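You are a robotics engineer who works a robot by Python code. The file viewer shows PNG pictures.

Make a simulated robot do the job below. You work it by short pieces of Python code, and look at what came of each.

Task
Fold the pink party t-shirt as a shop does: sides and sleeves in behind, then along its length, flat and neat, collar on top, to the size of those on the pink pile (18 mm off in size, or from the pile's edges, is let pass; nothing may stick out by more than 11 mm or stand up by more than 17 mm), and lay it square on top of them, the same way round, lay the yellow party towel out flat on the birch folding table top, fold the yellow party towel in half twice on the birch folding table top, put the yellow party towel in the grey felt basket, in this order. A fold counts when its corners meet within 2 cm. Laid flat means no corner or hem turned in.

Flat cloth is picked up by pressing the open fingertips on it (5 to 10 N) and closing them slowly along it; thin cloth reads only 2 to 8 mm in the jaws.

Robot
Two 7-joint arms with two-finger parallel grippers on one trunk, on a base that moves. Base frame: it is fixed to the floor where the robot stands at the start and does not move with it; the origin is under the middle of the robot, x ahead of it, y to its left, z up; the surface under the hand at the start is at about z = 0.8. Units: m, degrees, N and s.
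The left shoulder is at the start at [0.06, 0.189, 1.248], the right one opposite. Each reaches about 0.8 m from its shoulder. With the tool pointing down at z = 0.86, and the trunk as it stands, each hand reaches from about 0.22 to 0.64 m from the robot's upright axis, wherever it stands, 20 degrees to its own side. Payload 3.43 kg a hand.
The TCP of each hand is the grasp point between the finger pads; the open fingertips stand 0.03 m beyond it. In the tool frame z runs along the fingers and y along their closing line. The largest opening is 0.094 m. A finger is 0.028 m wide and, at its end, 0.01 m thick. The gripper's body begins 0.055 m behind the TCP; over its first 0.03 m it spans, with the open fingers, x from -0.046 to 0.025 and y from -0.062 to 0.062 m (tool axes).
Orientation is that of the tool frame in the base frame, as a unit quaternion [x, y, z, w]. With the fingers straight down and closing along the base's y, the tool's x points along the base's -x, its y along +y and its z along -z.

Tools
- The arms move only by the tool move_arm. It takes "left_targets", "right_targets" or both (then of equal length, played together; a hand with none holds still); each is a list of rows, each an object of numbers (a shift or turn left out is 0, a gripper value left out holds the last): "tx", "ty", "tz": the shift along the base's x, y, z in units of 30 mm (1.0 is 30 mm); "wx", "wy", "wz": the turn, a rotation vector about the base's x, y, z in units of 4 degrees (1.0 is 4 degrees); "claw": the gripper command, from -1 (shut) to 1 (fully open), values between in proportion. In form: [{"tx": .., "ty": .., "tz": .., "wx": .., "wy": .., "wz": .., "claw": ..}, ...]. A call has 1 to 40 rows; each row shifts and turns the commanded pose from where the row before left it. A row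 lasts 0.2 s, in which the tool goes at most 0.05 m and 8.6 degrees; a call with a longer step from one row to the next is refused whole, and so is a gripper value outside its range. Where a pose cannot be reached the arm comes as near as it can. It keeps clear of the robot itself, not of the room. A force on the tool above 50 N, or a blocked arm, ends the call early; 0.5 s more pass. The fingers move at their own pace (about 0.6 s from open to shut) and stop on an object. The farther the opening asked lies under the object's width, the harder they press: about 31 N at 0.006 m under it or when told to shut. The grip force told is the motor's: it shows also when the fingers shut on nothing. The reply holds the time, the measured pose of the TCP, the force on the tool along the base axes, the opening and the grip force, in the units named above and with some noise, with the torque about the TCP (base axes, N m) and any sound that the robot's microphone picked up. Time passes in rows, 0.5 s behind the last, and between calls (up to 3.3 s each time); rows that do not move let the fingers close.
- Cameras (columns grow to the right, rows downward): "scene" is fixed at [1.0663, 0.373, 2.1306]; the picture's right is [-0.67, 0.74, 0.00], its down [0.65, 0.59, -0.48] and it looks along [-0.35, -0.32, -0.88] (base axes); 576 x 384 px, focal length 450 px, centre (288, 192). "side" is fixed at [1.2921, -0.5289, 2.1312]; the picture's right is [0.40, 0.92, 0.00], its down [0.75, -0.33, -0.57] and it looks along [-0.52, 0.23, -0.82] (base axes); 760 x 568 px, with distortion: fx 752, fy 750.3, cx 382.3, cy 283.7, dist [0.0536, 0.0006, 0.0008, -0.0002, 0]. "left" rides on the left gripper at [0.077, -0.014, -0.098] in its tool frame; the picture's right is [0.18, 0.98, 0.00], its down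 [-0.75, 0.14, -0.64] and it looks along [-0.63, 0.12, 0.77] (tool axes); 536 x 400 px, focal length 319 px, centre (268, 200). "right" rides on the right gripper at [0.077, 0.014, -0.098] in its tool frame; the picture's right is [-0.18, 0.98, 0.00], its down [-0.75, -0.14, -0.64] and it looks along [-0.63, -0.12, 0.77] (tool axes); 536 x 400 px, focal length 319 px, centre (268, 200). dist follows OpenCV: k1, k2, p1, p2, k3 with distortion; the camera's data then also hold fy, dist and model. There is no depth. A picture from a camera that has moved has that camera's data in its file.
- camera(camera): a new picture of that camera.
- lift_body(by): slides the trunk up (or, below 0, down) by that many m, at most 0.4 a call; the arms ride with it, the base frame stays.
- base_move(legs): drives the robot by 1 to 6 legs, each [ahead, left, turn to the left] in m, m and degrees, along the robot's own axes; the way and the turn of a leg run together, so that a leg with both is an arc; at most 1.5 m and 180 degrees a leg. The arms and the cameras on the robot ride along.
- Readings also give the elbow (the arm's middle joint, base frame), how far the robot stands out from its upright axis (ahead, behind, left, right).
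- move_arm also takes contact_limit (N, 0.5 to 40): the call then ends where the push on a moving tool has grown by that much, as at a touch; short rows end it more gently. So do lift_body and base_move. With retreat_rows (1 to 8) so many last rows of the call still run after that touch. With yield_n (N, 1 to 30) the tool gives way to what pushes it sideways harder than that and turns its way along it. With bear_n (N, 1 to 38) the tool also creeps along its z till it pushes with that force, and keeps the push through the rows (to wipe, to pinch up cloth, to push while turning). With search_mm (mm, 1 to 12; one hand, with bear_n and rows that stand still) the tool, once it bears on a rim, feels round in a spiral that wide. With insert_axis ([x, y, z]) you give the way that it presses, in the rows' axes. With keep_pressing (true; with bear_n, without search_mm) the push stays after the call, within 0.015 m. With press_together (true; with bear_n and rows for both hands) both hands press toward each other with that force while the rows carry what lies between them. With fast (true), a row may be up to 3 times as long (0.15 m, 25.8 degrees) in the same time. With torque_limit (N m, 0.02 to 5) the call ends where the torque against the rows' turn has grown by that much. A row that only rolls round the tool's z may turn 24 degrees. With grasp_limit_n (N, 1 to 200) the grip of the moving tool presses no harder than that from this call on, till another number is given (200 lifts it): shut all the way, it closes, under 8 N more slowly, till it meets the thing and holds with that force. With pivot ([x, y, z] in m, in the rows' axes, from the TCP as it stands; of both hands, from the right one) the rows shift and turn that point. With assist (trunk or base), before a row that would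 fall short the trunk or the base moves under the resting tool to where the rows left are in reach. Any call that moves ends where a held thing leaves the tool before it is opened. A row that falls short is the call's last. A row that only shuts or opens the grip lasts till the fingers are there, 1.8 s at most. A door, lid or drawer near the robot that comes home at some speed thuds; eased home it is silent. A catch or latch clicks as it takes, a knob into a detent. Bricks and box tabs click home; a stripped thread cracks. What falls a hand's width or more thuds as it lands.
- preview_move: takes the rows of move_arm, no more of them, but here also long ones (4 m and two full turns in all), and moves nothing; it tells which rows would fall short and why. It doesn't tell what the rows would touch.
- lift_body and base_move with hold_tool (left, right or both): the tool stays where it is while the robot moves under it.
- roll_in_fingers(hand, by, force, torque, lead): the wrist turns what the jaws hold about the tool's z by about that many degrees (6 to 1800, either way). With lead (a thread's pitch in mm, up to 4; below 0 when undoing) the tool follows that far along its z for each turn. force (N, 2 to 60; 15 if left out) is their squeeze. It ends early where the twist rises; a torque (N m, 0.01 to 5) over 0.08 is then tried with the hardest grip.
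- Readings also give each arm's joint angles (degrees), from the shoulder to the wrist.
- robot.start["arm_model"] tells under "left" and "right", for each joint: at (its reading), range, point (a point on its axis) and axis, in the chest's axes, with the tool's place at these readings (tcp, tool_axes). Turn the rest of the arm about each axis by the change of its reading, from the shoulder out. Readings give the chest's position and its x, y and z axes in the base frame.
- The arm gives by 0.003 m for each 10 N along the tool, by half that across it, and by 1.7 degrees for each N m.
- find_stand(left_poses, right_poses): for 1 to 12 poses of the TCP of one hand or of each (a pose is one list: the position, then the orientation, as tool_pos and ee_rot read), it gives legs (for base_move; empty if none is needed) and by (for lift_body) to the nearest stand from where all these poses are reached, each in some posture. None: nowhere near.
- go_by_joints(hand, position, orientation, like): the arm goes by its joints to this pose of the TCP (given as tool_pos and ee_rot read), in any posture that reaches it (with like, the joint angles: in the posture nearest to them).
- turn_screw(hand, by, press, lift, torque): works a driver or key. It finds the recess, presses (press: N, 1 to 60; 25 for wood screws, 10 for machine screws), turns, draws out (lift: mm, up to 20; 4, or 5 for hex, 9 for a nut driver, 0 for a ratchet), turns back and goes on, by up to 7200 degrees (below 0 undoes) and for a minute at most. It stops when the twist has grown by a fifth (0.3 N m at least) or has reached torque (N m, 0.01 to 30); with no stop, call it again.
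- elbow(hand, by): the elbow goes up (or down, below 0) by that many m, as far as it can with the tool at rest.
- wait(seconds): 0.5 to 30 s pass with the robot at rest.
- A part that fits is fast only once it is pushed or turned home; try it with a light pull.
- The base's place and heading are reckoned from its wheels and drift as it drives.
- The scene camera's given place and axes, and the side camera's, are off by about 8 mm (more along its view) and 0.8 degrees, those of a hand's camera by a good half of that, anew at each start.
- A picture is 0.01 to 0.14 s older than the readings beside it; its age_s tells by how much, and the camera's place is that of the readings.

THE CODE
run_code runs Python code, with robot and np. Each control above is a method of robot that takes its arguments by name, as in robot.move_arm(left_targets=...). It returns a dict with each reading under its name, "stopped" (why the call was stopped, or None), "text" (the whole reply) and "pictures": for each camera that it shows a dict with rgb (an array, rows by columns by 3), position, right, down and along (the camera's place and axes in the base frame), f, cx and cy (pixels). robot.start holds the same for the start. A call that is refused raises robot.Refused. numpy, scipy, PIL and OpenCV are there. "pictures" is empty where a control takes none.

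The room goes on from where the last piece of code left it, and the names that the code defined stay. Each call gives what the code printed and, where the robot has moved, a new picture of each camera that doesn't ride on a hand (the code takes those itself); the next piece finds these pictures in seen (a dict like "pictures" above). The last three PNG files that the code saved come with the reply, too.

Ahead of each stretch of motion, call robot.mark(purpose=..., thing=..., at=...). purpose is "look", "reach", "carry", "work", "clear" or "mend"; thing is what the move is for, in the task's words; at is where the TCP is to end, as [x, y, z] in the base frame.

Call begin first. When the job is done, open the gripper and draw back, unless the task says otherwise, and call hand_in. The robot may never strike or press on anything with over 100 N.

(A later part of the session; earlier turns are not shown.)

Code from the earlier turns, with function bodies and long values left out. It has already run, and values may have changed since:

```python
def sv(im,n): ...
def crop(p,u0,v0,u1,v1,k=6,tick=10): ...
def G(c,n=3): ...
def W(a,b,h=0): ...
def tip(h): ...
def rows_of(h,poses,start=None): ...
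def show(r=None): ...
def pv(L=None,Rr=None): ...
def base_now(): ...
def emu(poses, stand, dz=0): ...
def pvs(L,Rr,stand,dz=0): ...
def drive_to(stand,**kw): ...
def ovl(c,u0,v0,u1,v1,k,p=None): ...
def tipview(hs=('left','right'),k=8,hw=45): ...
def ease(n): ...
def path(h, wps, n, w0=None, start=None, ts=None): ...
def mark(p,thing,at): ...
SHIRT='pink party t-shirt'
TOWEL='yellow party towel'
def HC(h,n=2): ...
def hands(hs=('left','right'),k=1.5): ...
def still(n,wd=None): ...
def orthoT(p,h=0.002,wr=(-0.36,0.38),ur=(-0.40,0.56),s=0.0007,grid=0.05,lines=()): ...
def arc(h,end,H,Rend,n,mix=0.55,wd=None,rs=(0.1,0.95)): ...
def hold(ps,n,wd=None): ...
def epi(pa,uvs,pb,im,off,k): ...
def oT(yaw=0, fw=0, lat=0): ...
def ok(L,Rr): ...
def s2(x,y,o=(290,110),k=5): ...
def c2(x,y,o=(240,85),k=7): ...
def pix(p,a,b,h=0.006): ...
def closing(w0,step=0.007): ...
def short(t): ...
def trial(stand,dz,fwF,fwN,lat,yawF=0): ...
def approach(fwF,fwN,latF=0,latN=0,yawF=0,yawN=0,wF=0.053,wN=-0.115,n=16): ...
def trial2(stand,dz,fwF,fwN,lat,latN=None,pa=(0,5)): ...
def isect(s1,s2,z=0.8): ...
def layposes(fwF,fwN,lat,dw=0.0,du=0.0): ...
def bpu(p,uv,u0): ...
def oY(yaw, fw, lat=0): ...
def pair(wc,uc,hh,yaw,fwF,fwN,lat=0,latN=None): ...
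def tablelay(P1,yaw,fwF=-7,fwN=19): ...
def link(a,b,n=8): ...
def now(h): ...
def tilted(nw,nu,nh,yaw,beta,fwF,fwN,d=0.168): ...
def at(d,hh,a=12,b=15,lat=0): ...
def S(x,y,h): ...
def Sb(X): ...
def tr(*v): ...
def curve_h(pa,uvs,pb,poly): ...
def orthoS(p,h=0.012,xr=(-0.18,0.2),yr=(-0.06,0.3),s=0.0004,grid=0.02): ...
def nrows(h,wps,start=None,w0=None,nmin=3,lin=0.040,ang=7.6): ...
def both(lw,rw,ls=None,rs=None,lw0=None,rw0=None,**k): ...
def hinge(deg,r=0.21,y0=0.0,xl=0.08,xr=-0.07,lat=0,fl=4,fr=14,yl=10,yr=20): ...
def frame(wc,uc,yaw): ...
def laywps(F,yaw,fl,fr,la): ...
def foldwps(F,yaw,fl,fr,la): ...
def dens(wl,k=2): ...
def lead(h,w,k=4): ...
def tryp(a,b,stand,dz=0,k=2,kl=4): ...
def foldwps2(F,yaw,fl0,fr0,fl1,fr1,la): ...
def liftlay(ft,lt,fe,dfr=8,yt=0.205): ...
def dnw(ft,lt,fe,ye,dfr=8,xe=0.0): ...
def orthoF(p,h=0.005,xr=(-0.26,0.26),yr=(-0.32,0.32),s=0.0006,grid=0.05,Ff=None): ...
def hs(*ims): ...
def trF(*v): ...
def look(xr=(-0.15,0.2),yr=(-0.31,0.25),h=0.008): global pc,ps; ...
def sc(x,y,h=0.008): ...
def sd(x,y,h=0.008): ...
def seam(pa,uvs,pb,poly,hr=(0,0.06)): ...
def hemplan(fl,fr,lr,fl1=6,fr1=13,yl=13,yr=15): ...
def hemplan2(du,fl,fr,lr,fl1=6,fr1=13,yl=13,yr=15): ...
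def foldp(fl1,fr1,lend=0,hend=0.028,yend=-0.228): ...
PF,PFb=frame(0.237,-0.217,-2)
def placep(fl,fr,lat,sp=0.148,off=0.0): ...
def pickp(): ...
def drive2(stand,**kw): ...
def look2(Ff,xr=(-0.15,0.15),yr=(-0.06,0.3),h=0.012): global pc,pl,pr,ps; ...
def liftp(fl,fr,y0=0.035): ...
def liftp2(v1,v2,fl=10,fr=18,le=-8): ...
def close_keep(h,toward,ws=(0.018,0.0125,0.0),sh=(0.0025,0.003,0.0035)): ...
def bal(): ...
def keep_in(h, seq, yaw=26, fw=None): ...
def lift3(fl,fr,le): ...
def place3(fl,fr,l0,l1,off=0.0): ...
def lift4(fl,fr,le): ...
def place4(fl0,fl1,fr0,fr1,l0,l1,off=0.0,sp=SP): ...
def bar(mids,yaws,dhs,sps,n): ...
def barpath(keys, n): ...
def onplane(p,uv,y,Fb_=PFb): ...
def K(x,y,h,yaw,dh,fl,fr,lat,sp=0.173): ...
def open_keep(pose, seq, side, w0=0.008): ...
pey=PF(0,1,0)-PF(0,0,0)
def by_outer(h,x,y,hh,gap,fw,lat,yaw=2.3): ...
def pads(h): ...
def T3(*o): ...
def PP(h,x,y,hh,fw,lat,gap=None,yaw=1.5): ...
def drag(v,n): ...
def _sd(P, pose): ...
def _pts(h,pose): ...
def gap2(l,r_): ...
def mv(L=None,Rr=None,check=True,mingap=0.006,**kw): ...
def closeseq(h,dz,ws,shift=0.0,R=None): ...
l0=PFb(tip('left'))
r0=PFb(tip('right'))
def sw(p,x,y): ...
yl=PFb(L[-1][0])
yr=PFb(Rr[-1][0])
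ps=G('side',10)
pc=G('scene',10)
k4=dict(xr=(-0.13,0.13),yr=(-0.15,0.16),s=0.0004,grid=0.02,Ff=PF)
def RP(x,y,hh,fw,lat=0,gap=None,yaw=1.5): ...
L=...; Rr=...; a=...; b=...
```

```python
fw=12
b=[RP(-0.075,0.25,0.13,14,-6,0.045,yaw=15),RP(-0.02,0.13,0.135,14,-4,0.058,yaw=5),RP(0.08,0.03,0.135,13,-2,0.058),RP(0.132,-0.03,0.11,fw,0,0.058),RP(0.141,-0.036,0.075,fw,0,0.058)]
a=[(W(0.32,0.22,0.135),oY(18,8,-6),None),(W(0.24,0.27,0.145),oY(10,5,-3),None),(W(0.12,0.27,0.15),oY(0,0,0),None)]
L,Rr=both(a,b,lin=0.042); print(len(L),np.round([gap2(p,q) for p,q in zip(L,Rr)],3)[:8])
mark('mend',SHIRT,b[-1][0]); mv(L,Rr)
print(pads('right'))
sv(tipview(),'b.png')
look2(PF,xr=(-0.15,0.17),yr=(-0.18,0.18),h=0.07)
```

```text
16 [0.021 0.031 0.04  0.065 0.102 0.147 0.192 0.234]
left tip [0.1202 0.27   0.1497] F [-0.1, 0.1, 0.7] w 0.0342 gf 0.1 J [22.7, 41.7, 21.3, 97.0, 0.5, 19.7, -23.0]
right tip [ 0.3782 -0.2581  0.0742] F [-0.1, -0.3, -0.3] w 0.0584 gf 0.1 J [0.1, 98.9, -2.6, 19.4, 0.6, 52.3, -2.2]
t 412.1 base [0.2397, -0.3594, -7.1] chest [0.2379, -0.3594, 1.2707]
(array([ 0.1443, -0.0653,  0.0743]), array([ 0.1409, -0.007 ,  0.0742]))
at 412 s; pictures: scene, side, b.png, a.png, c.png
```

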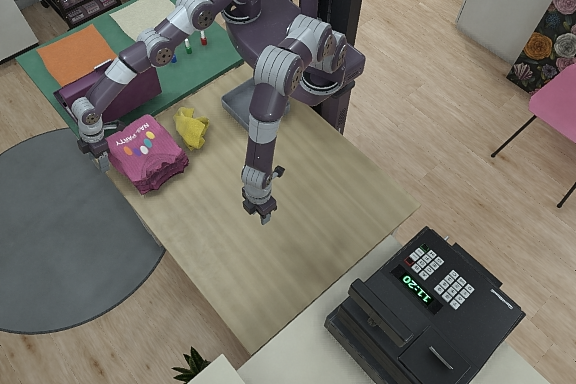

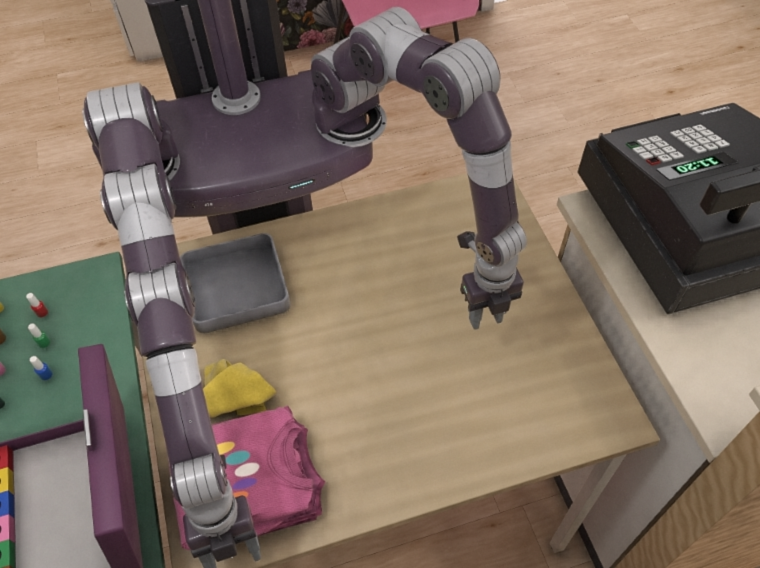

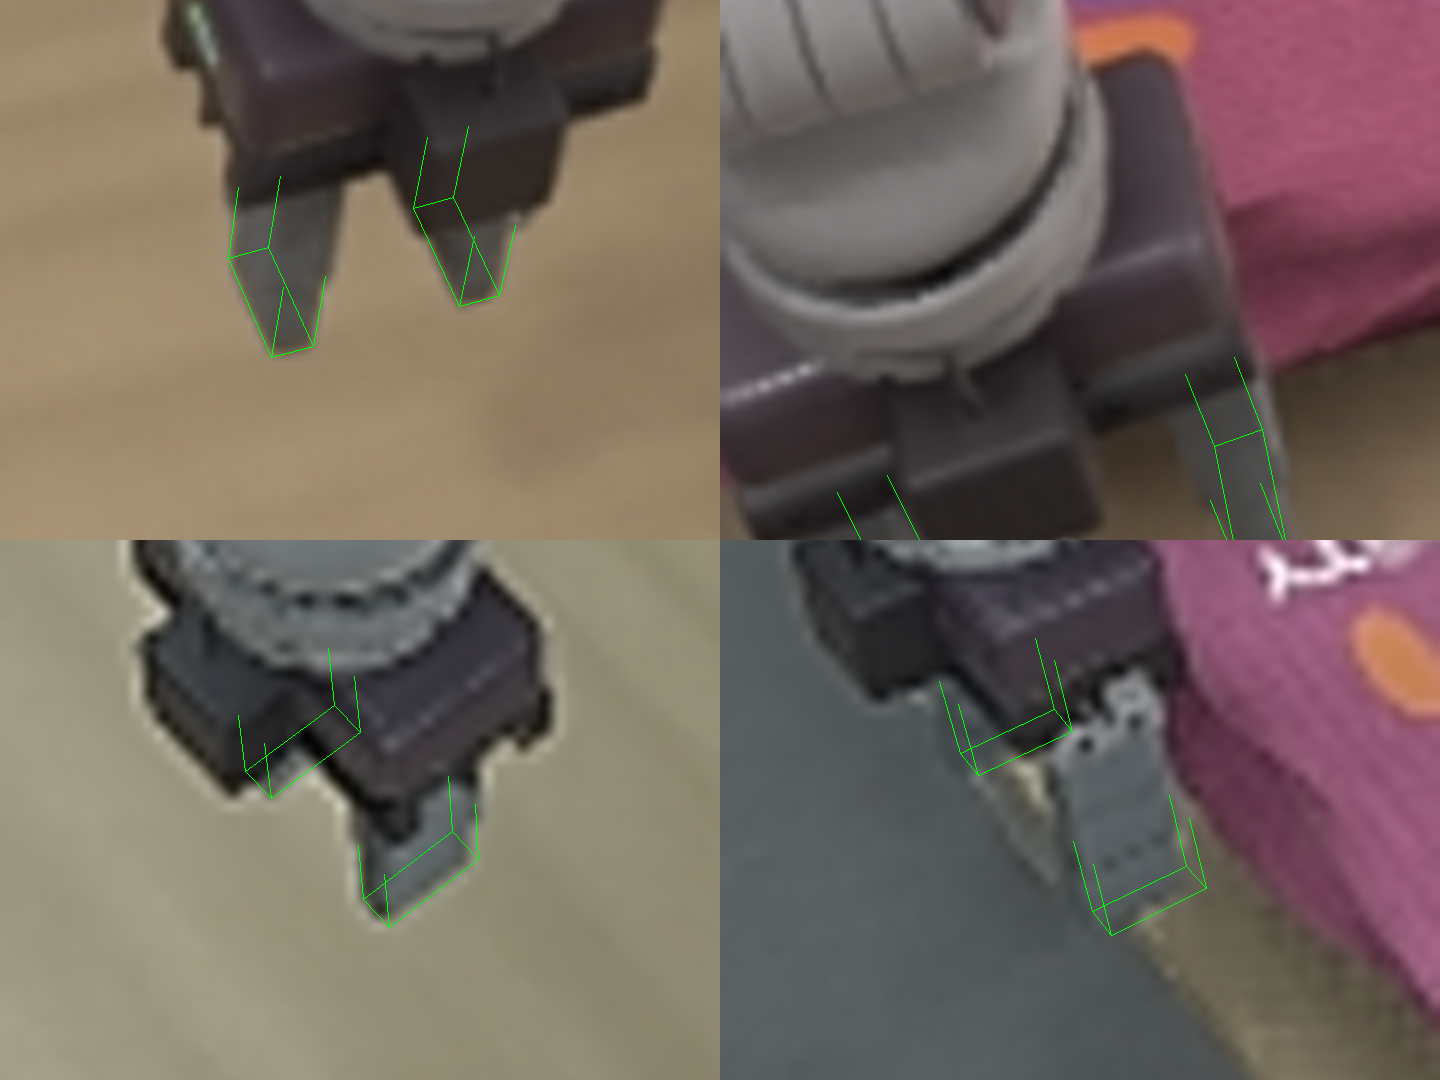

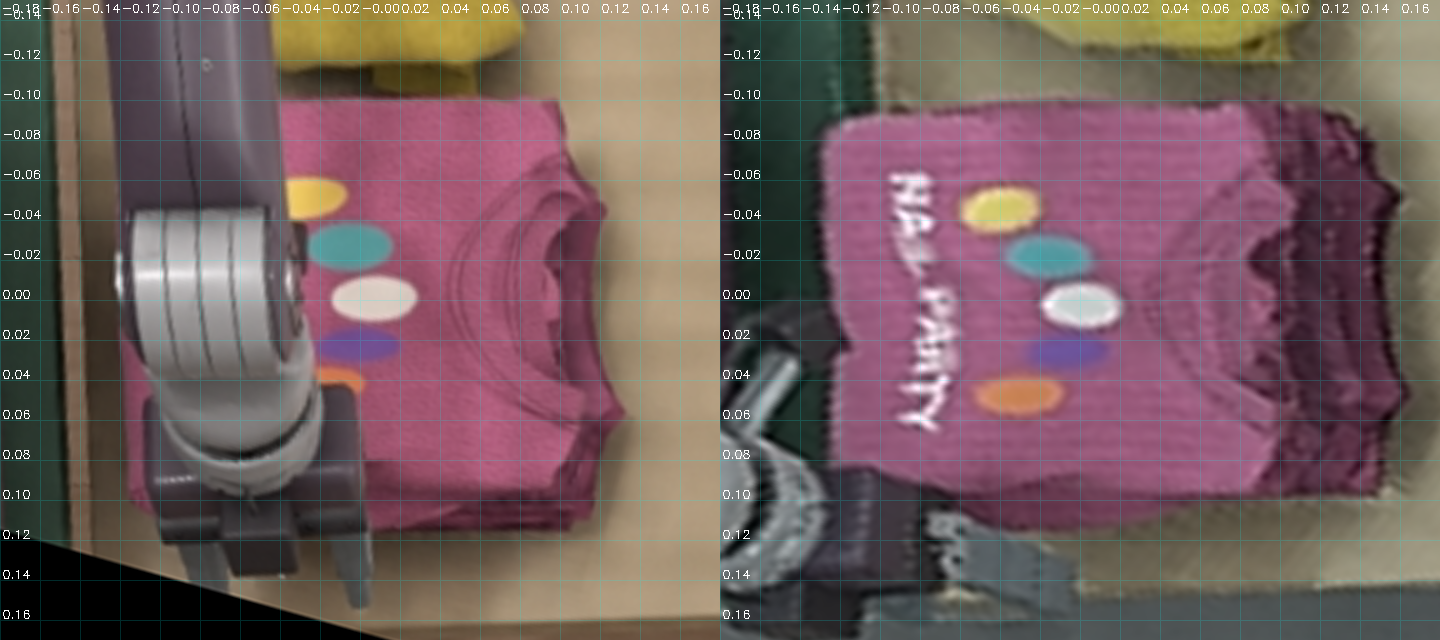

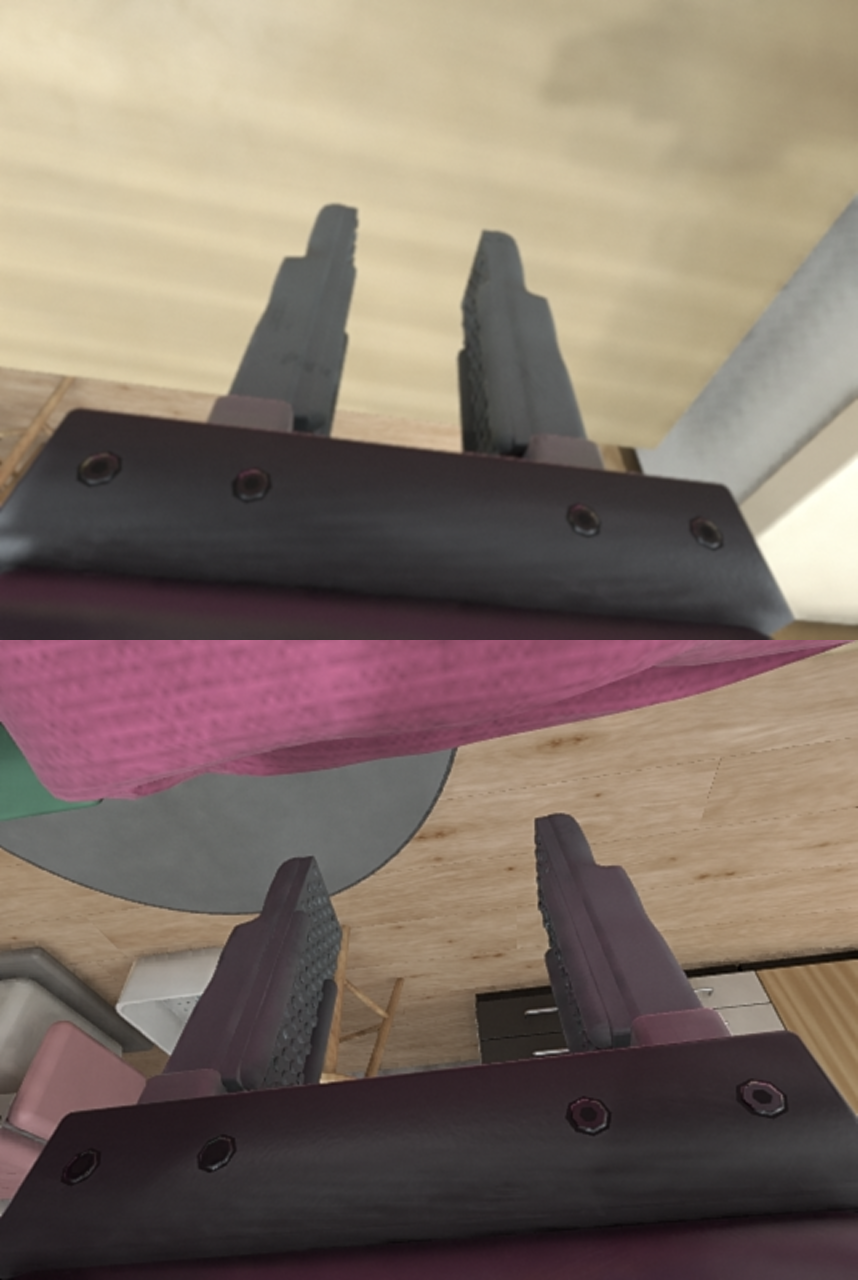

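```python
b=[RP(0.136,-0.036,0.060,12,0),RP(0.124,-0.036,0.059,11,0),RP(0.115,-0.036,0.0655,10,0),RP(0.105,-0.036,0.0665,9,0)]
Rr=path('right',b,9); mv(None,Rr,contact_limit=4); print(pads('right'))
look2(PF,xr=(-0.15,0.17),yr=(-0.18,0.18),h=0.075)
```

```text
left tip [0.1207 0.2697 0.1499] F [0.1, 0.2, 0.7] w 0.0342 gf 0.1 J [22.6, 41.2, 21.1, 97.3, 0.5, 20.2, -22.8]
right tip [ 0.3404 -0.2569  0.0665] F [0.2, -0.1, 0.7] w 0.0582 gf 0.0 J [0.0, 81.9, 7.8, 41.9, 0.5, 39.1, -2.5]
t 414.6 base [0.2397, -0.3594, -7.1] chest [0.2381, -0.3591, 1.2669]
(array([ 0.1066, -0.0653,  0.0665]), array([ 0.1028, -0.0072,  0.0664]))
at 415 s; pictures: scene, side, a.png, c.png
```

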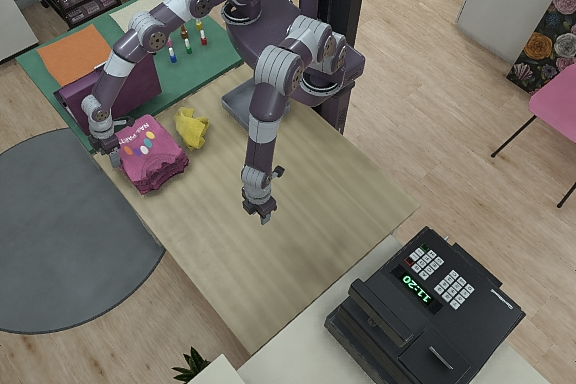

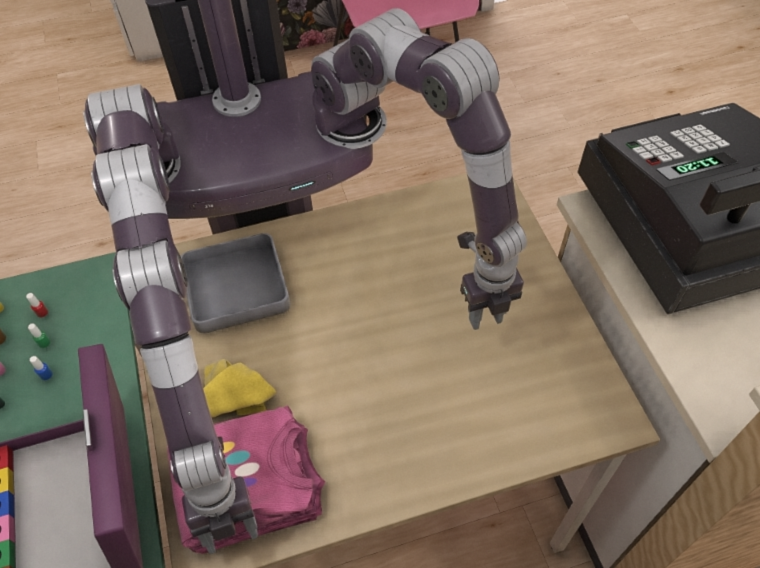

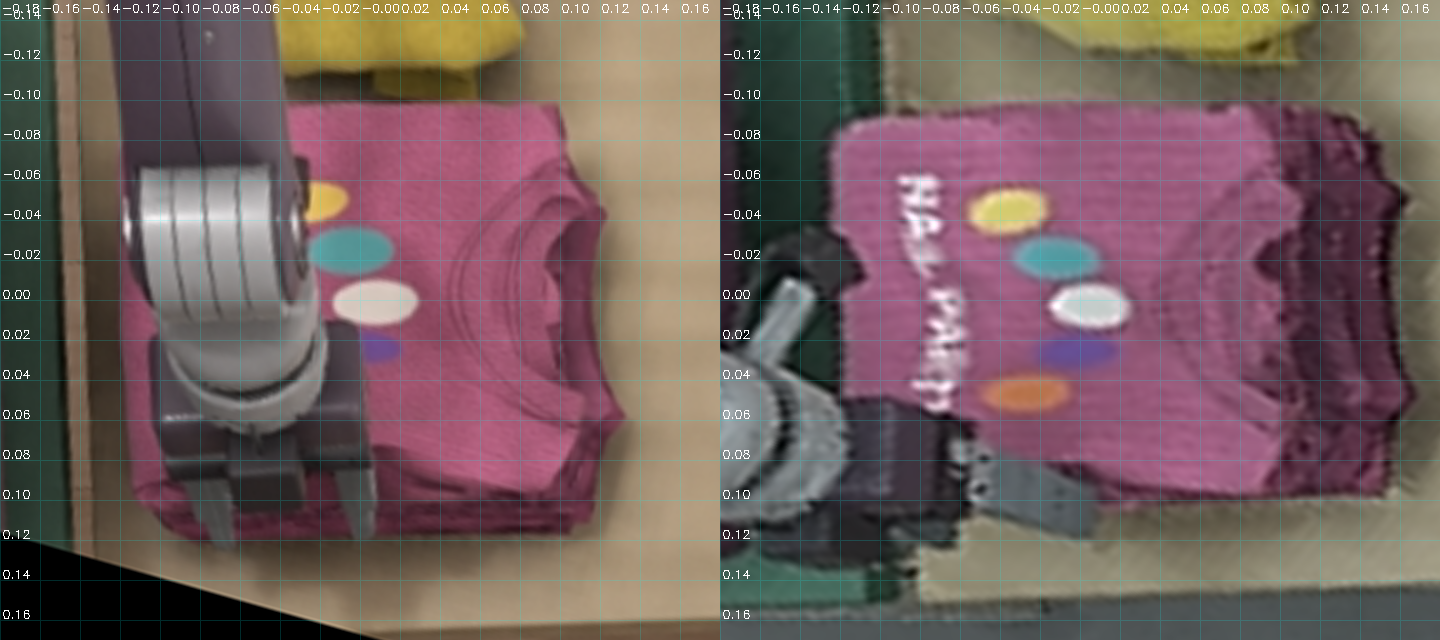

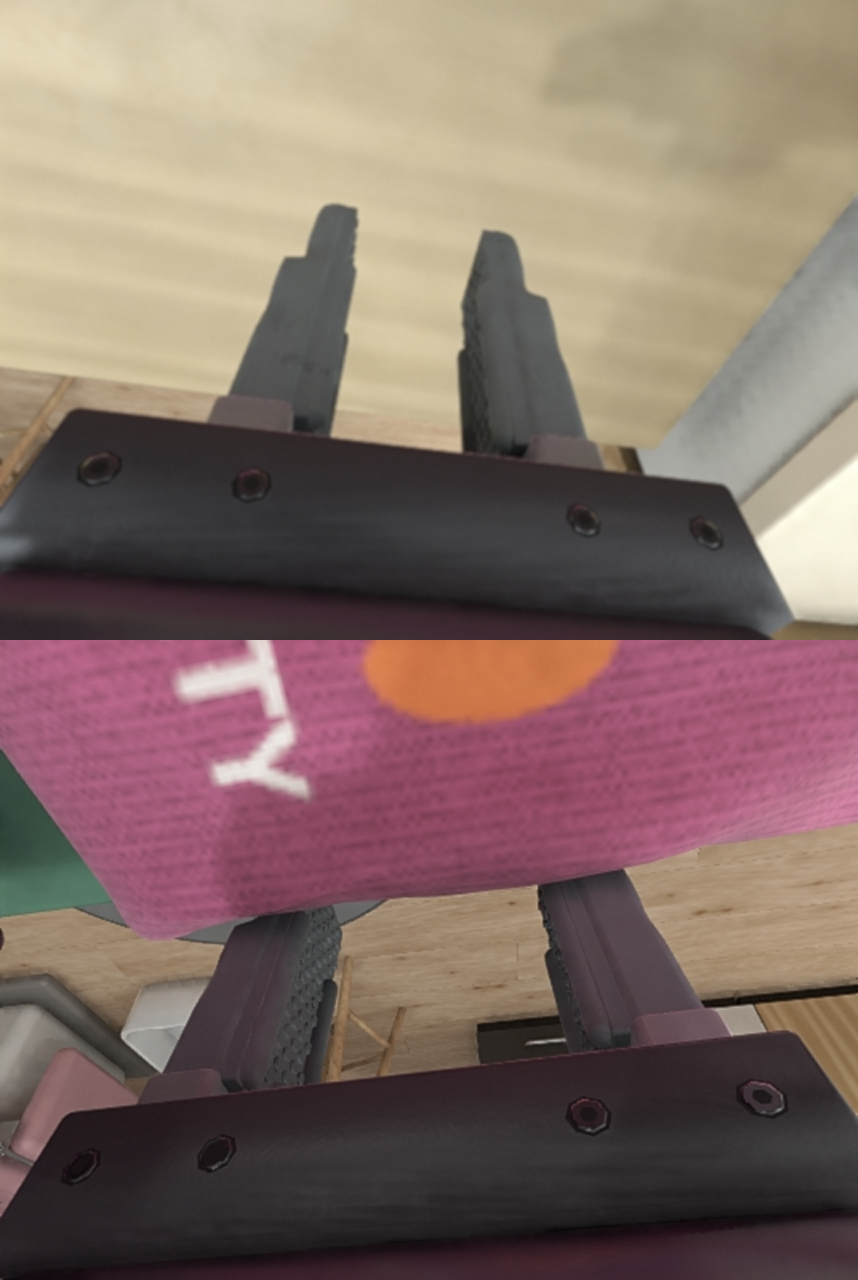

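```python
b=[RP(0.125,-0.034,0.069,11,0),RP(0.135,0.0,0.10,13,0),RP(0.125,0.075,0.135,14,0)]
Rr=path('right',b,8); mark('clear',SHIRT,b[-1][0]); mv(None,Rr)
look2(PF,xr=(-0.15,0.17),yr=(-0.18,0.18),h=0.08)
sv(hs(crop(ps,160,395,335,565,5),crop(pc,92,105,200,200,9)),'b.png')
```

```text
left tip [0.1207 0.27   0.1498] F [0.5, 0.3, 0.6] w 0.0342 gf 0.0 J [22.6, 41.2, 21.1, 97.3, 0.5, 20.2, -22.8]
right tip [ 0.3642 -0.1455  0.1352] F [0.0, -0.1, 0.2] w 0.0584 gf 0.1 J [-11.4, 75.2, 6.8, 43.5, -3.3, 40.5, 11.7]
t 416.7 base [0.2397, -0.3594, -7.1] chest [0.2381, -0.3586, 1.2669]
at 417 s; pictures: scene, side, a.png, c.png, b.png
```

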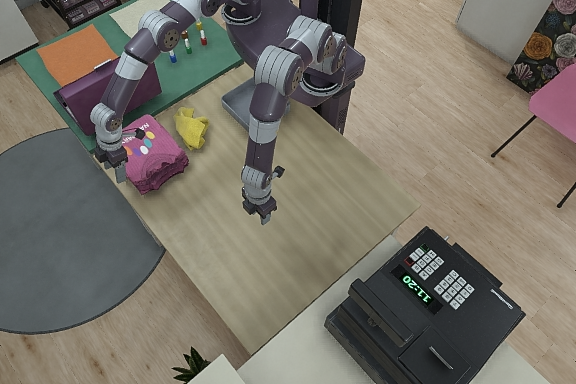

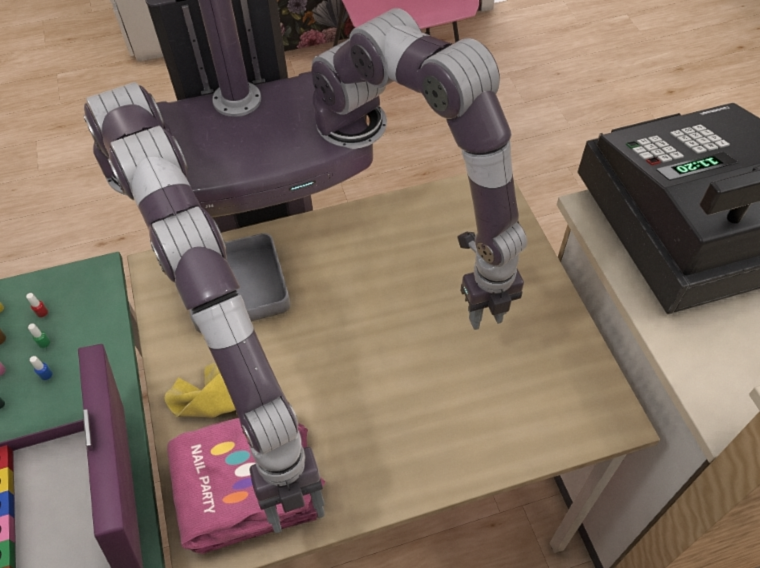

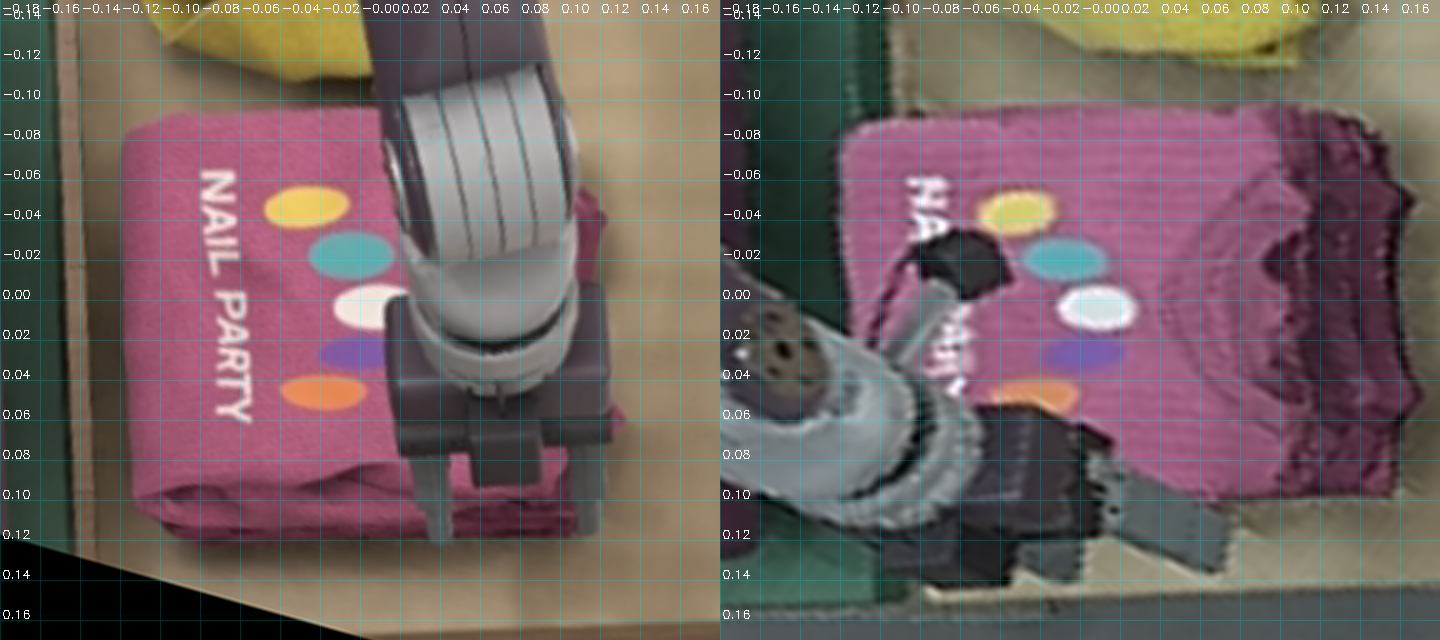

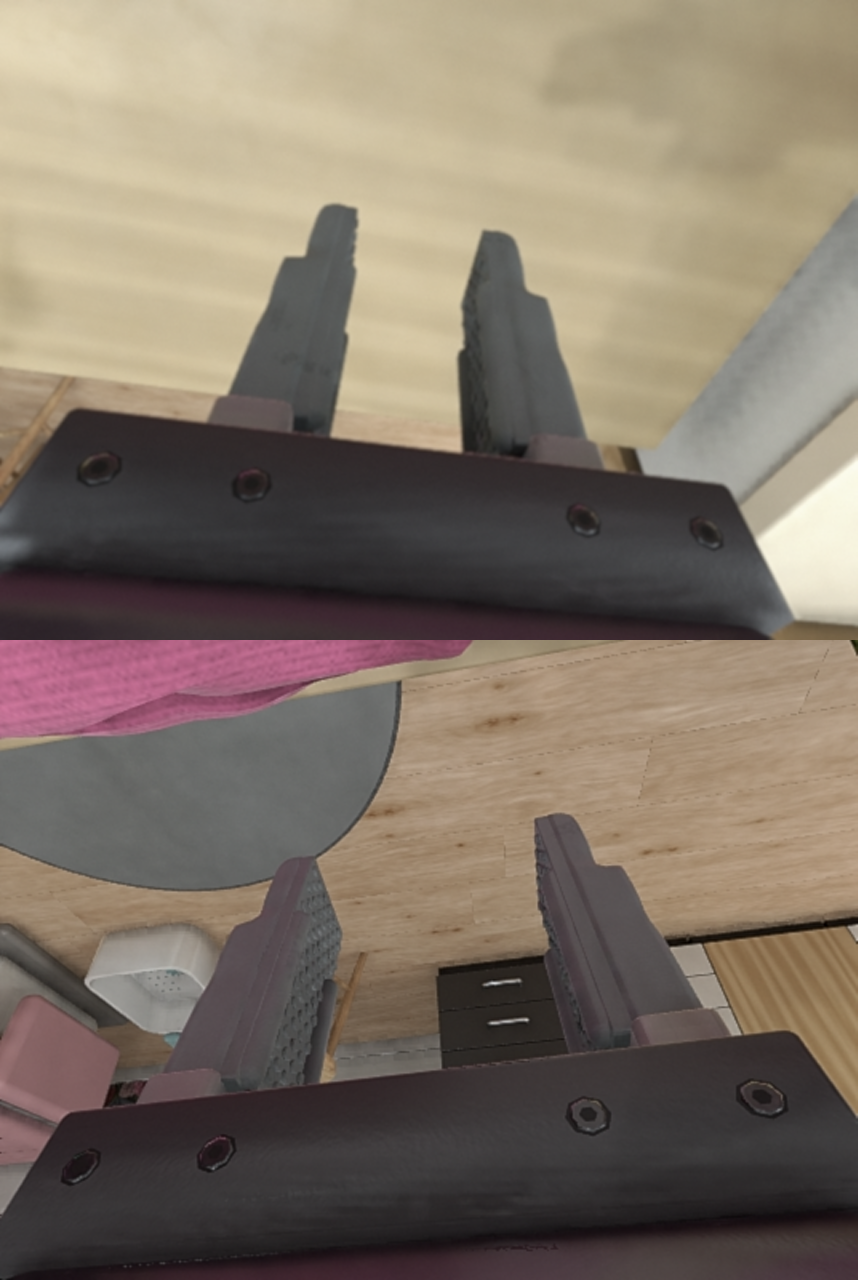

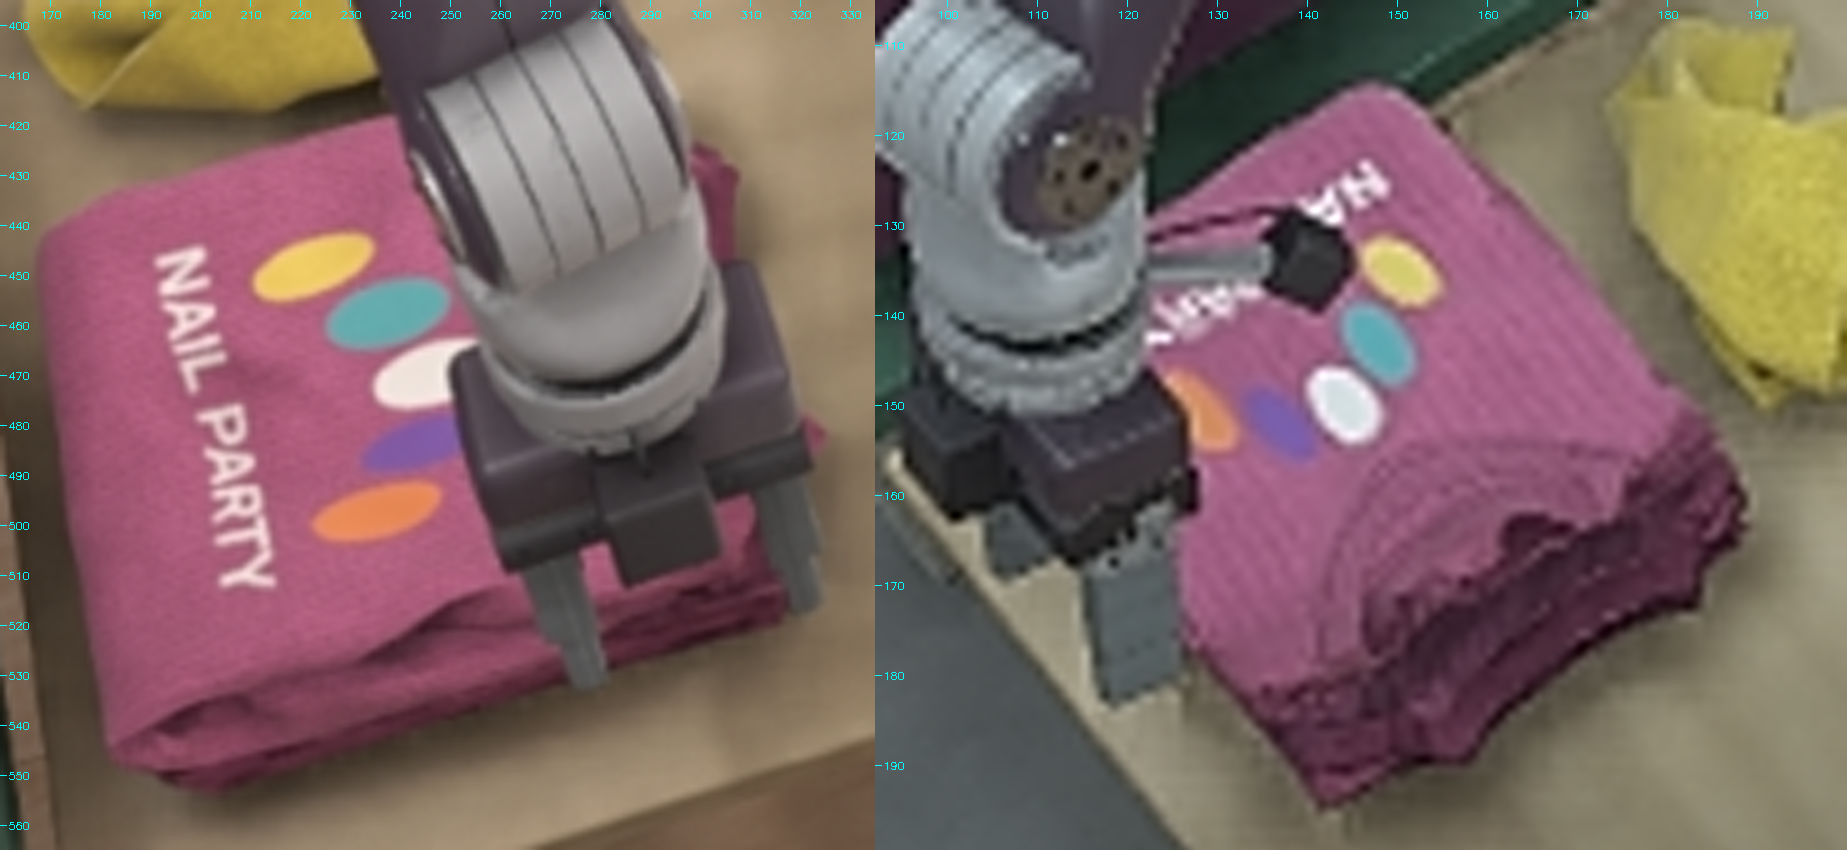

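```python
b=[RP(0.132,0.0,0.105,13,0,0.05),RP(0.134,-0.04,0.072,12,0,0.046),RP(0.126,-0.047,0.060,11,0,0.046)]
mark('mend',SHIRT,b[-1][0]); mv(None,path('right',b,7))
b=[RP(0.116,-0.047,0.0645,10,0),RP(0.104,-0.047,0.0655,8,0),RP(0.092,-0.047,0.0655,6,0)]
mv(None,path('right',b,8),contact_limit=4); print(pads('right'))
look2(PF,xr=(-0.15,0.17),yr=(-0.18,0.18),h=0.08)
```

```text
left tip [0.1206 0.2696 0.15  ] F [0.1, 0.2, 0.9] w 0.0342 gf 0.1 J [22.7, 41.1, 21.1, 97.4, 0.5, 20.1, -22.8]
right tip [ 0.3616 -0.269   0.0601] F [0.1, 0.0, 0.1] w 0.0461 gf 0.0 J [1.2, 90.7, 2.3, 32.1, 1.0, 43.9, -3.9]
t 418.5 base [0.2397, -0.3594, -7.1] chest [0.238, -0.3592, 1.2669]
left tip [0.1207 0.2696 0.15  ] F [0.0, 0.0, 0.6] w 0.0342 gf 0.0 J [22.6, 41.1, 21.1, 97.3, 0.5, 20.2, -22.8]
right tip [ 0.3274 -0.2673  0.0659] F [0.2, 0.1, 0.1] w 0.0461 gf 0.0 J [0.9, 81.7, 8.0, 41.8, 0.1, 42.3, -3.0]
t 420.6 base [0.2397, -0.3594, -7.1] chest [0.238, -0.3592, 1.2669]
(array([ 0.0935, -0.0701,  0.0659]), array([ 0.0907, -0.0241,  0.0658]))
at 421 s; pictures: scene, side, a.png, c.png
```

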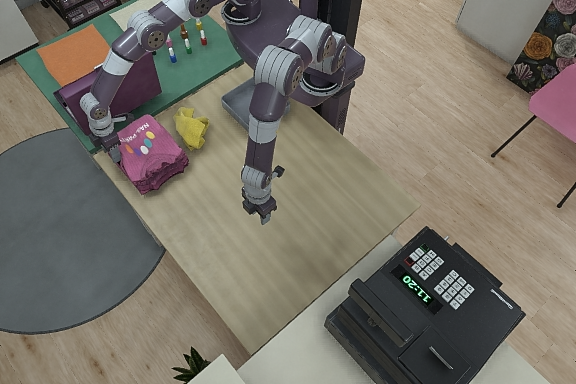

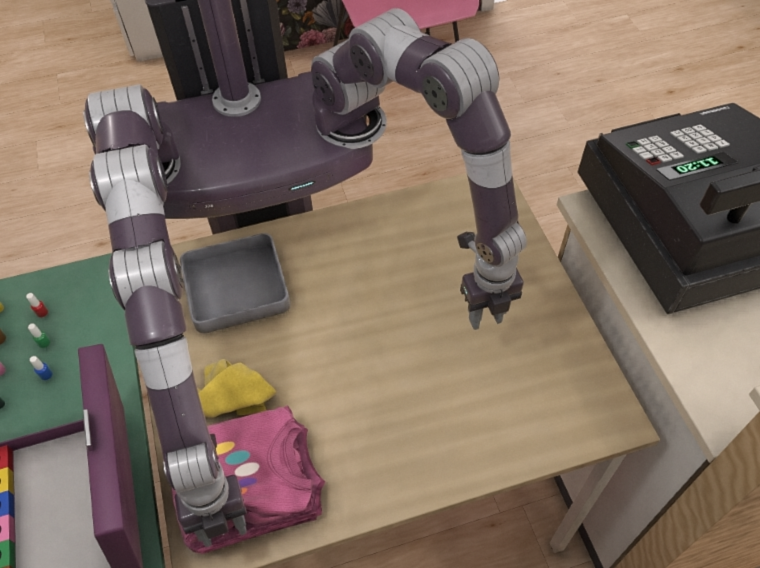

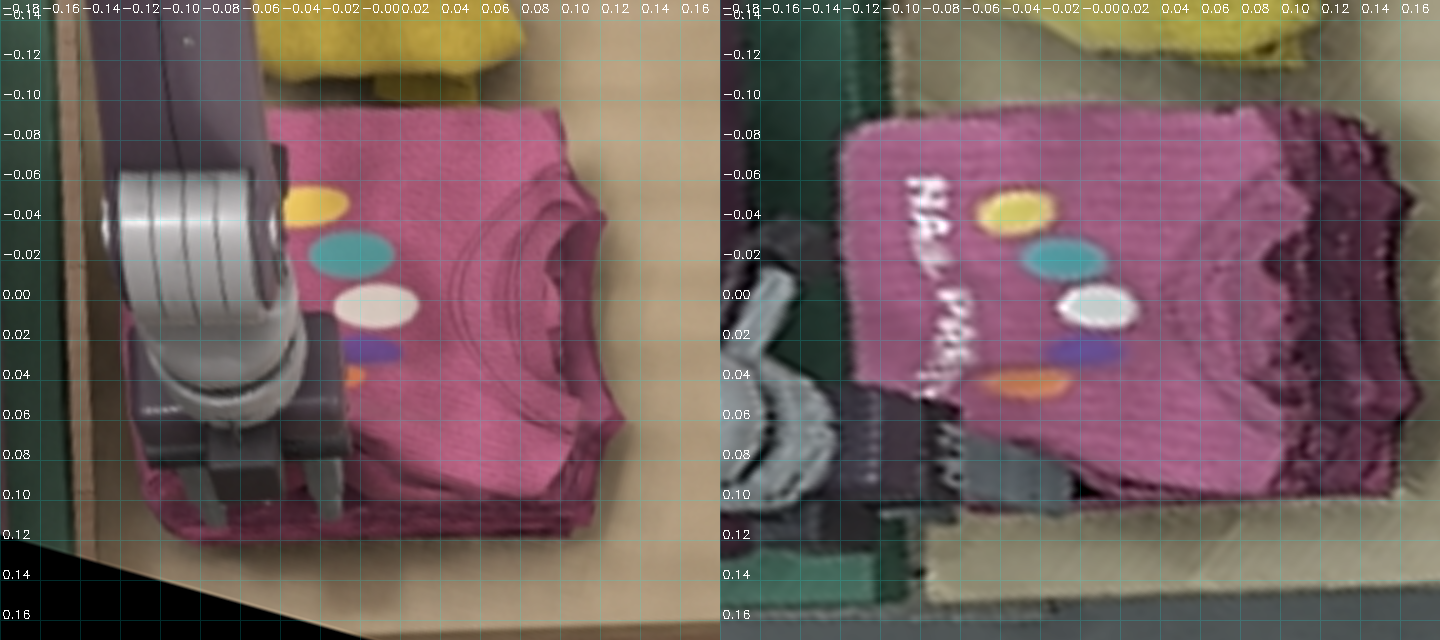

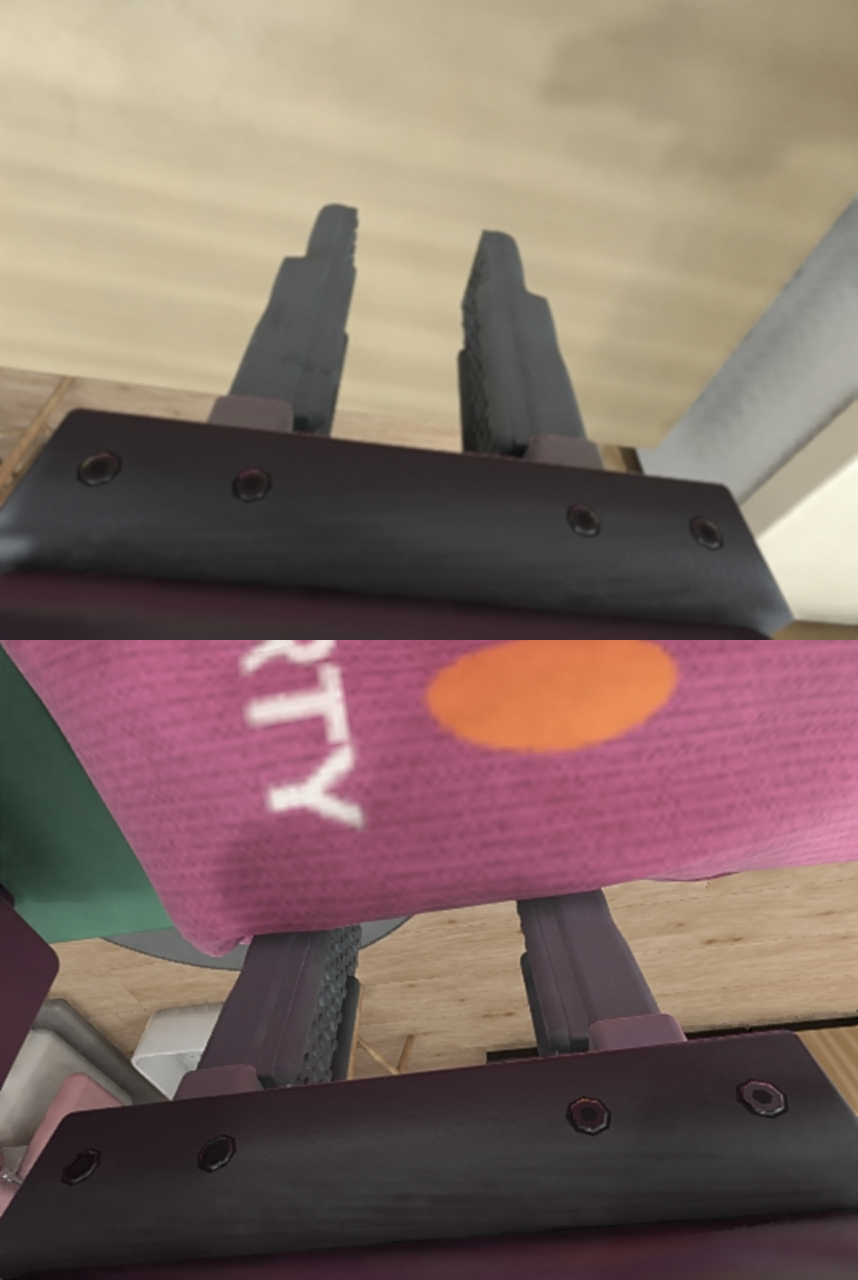

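```python
b=[RP(0.108,-0.047,0.068,8,0),RP(0.126,-0.044,0.09,11,0),RP(0.10,-0.03,0.145,10,0),RP(-0.04,-0.01,0.17,4,0,0.05),(W(0.035,-0.225,0.16),oY(0,-3,0),0.05)]
Rr=path('right',b,nrows('right',b,lin=0.042)+2); print(len(Rr)); mark('reach',TOWEL,b[-1][0]); mv(None,Rr)
ps=G('side',10); pc=G('scene',10); pr=HC('right',4)
sv(hs(orthoF(ps,0.08,**k4),orthoF(pc,0.08,**k4)),'a.png')
sv(hs(crop(ps,160,395,335,565,5),crop(pc,92,105,200,200,9)),'b.png')
sv(crop(pr,0,0,536,300,3),'c.png')
```

```text
17
left tip [0.1206 0.2697 0.15  ] F [0.2, 0.0, 1.0] w 0.0342 gf 0.0 J [22.6, 41.3, 21.0, 97.2, 0.4, 20.3, -22.7]
right tip [ 0.0358 -0.2246  0.1598] F [-0.4, 0.2, -0.3] w 0.0491 gf 0.0 J [-6.1, 22.1, 39.2, 110.3, 2.5, 11.3, 3.1]
t 425.1 base [0.2397, -0.3594, -7.1] chest [0.2366, -0.3591, 1.2668]
at 425 s; pictures: scene, side, a.png, b.png, c.png
```

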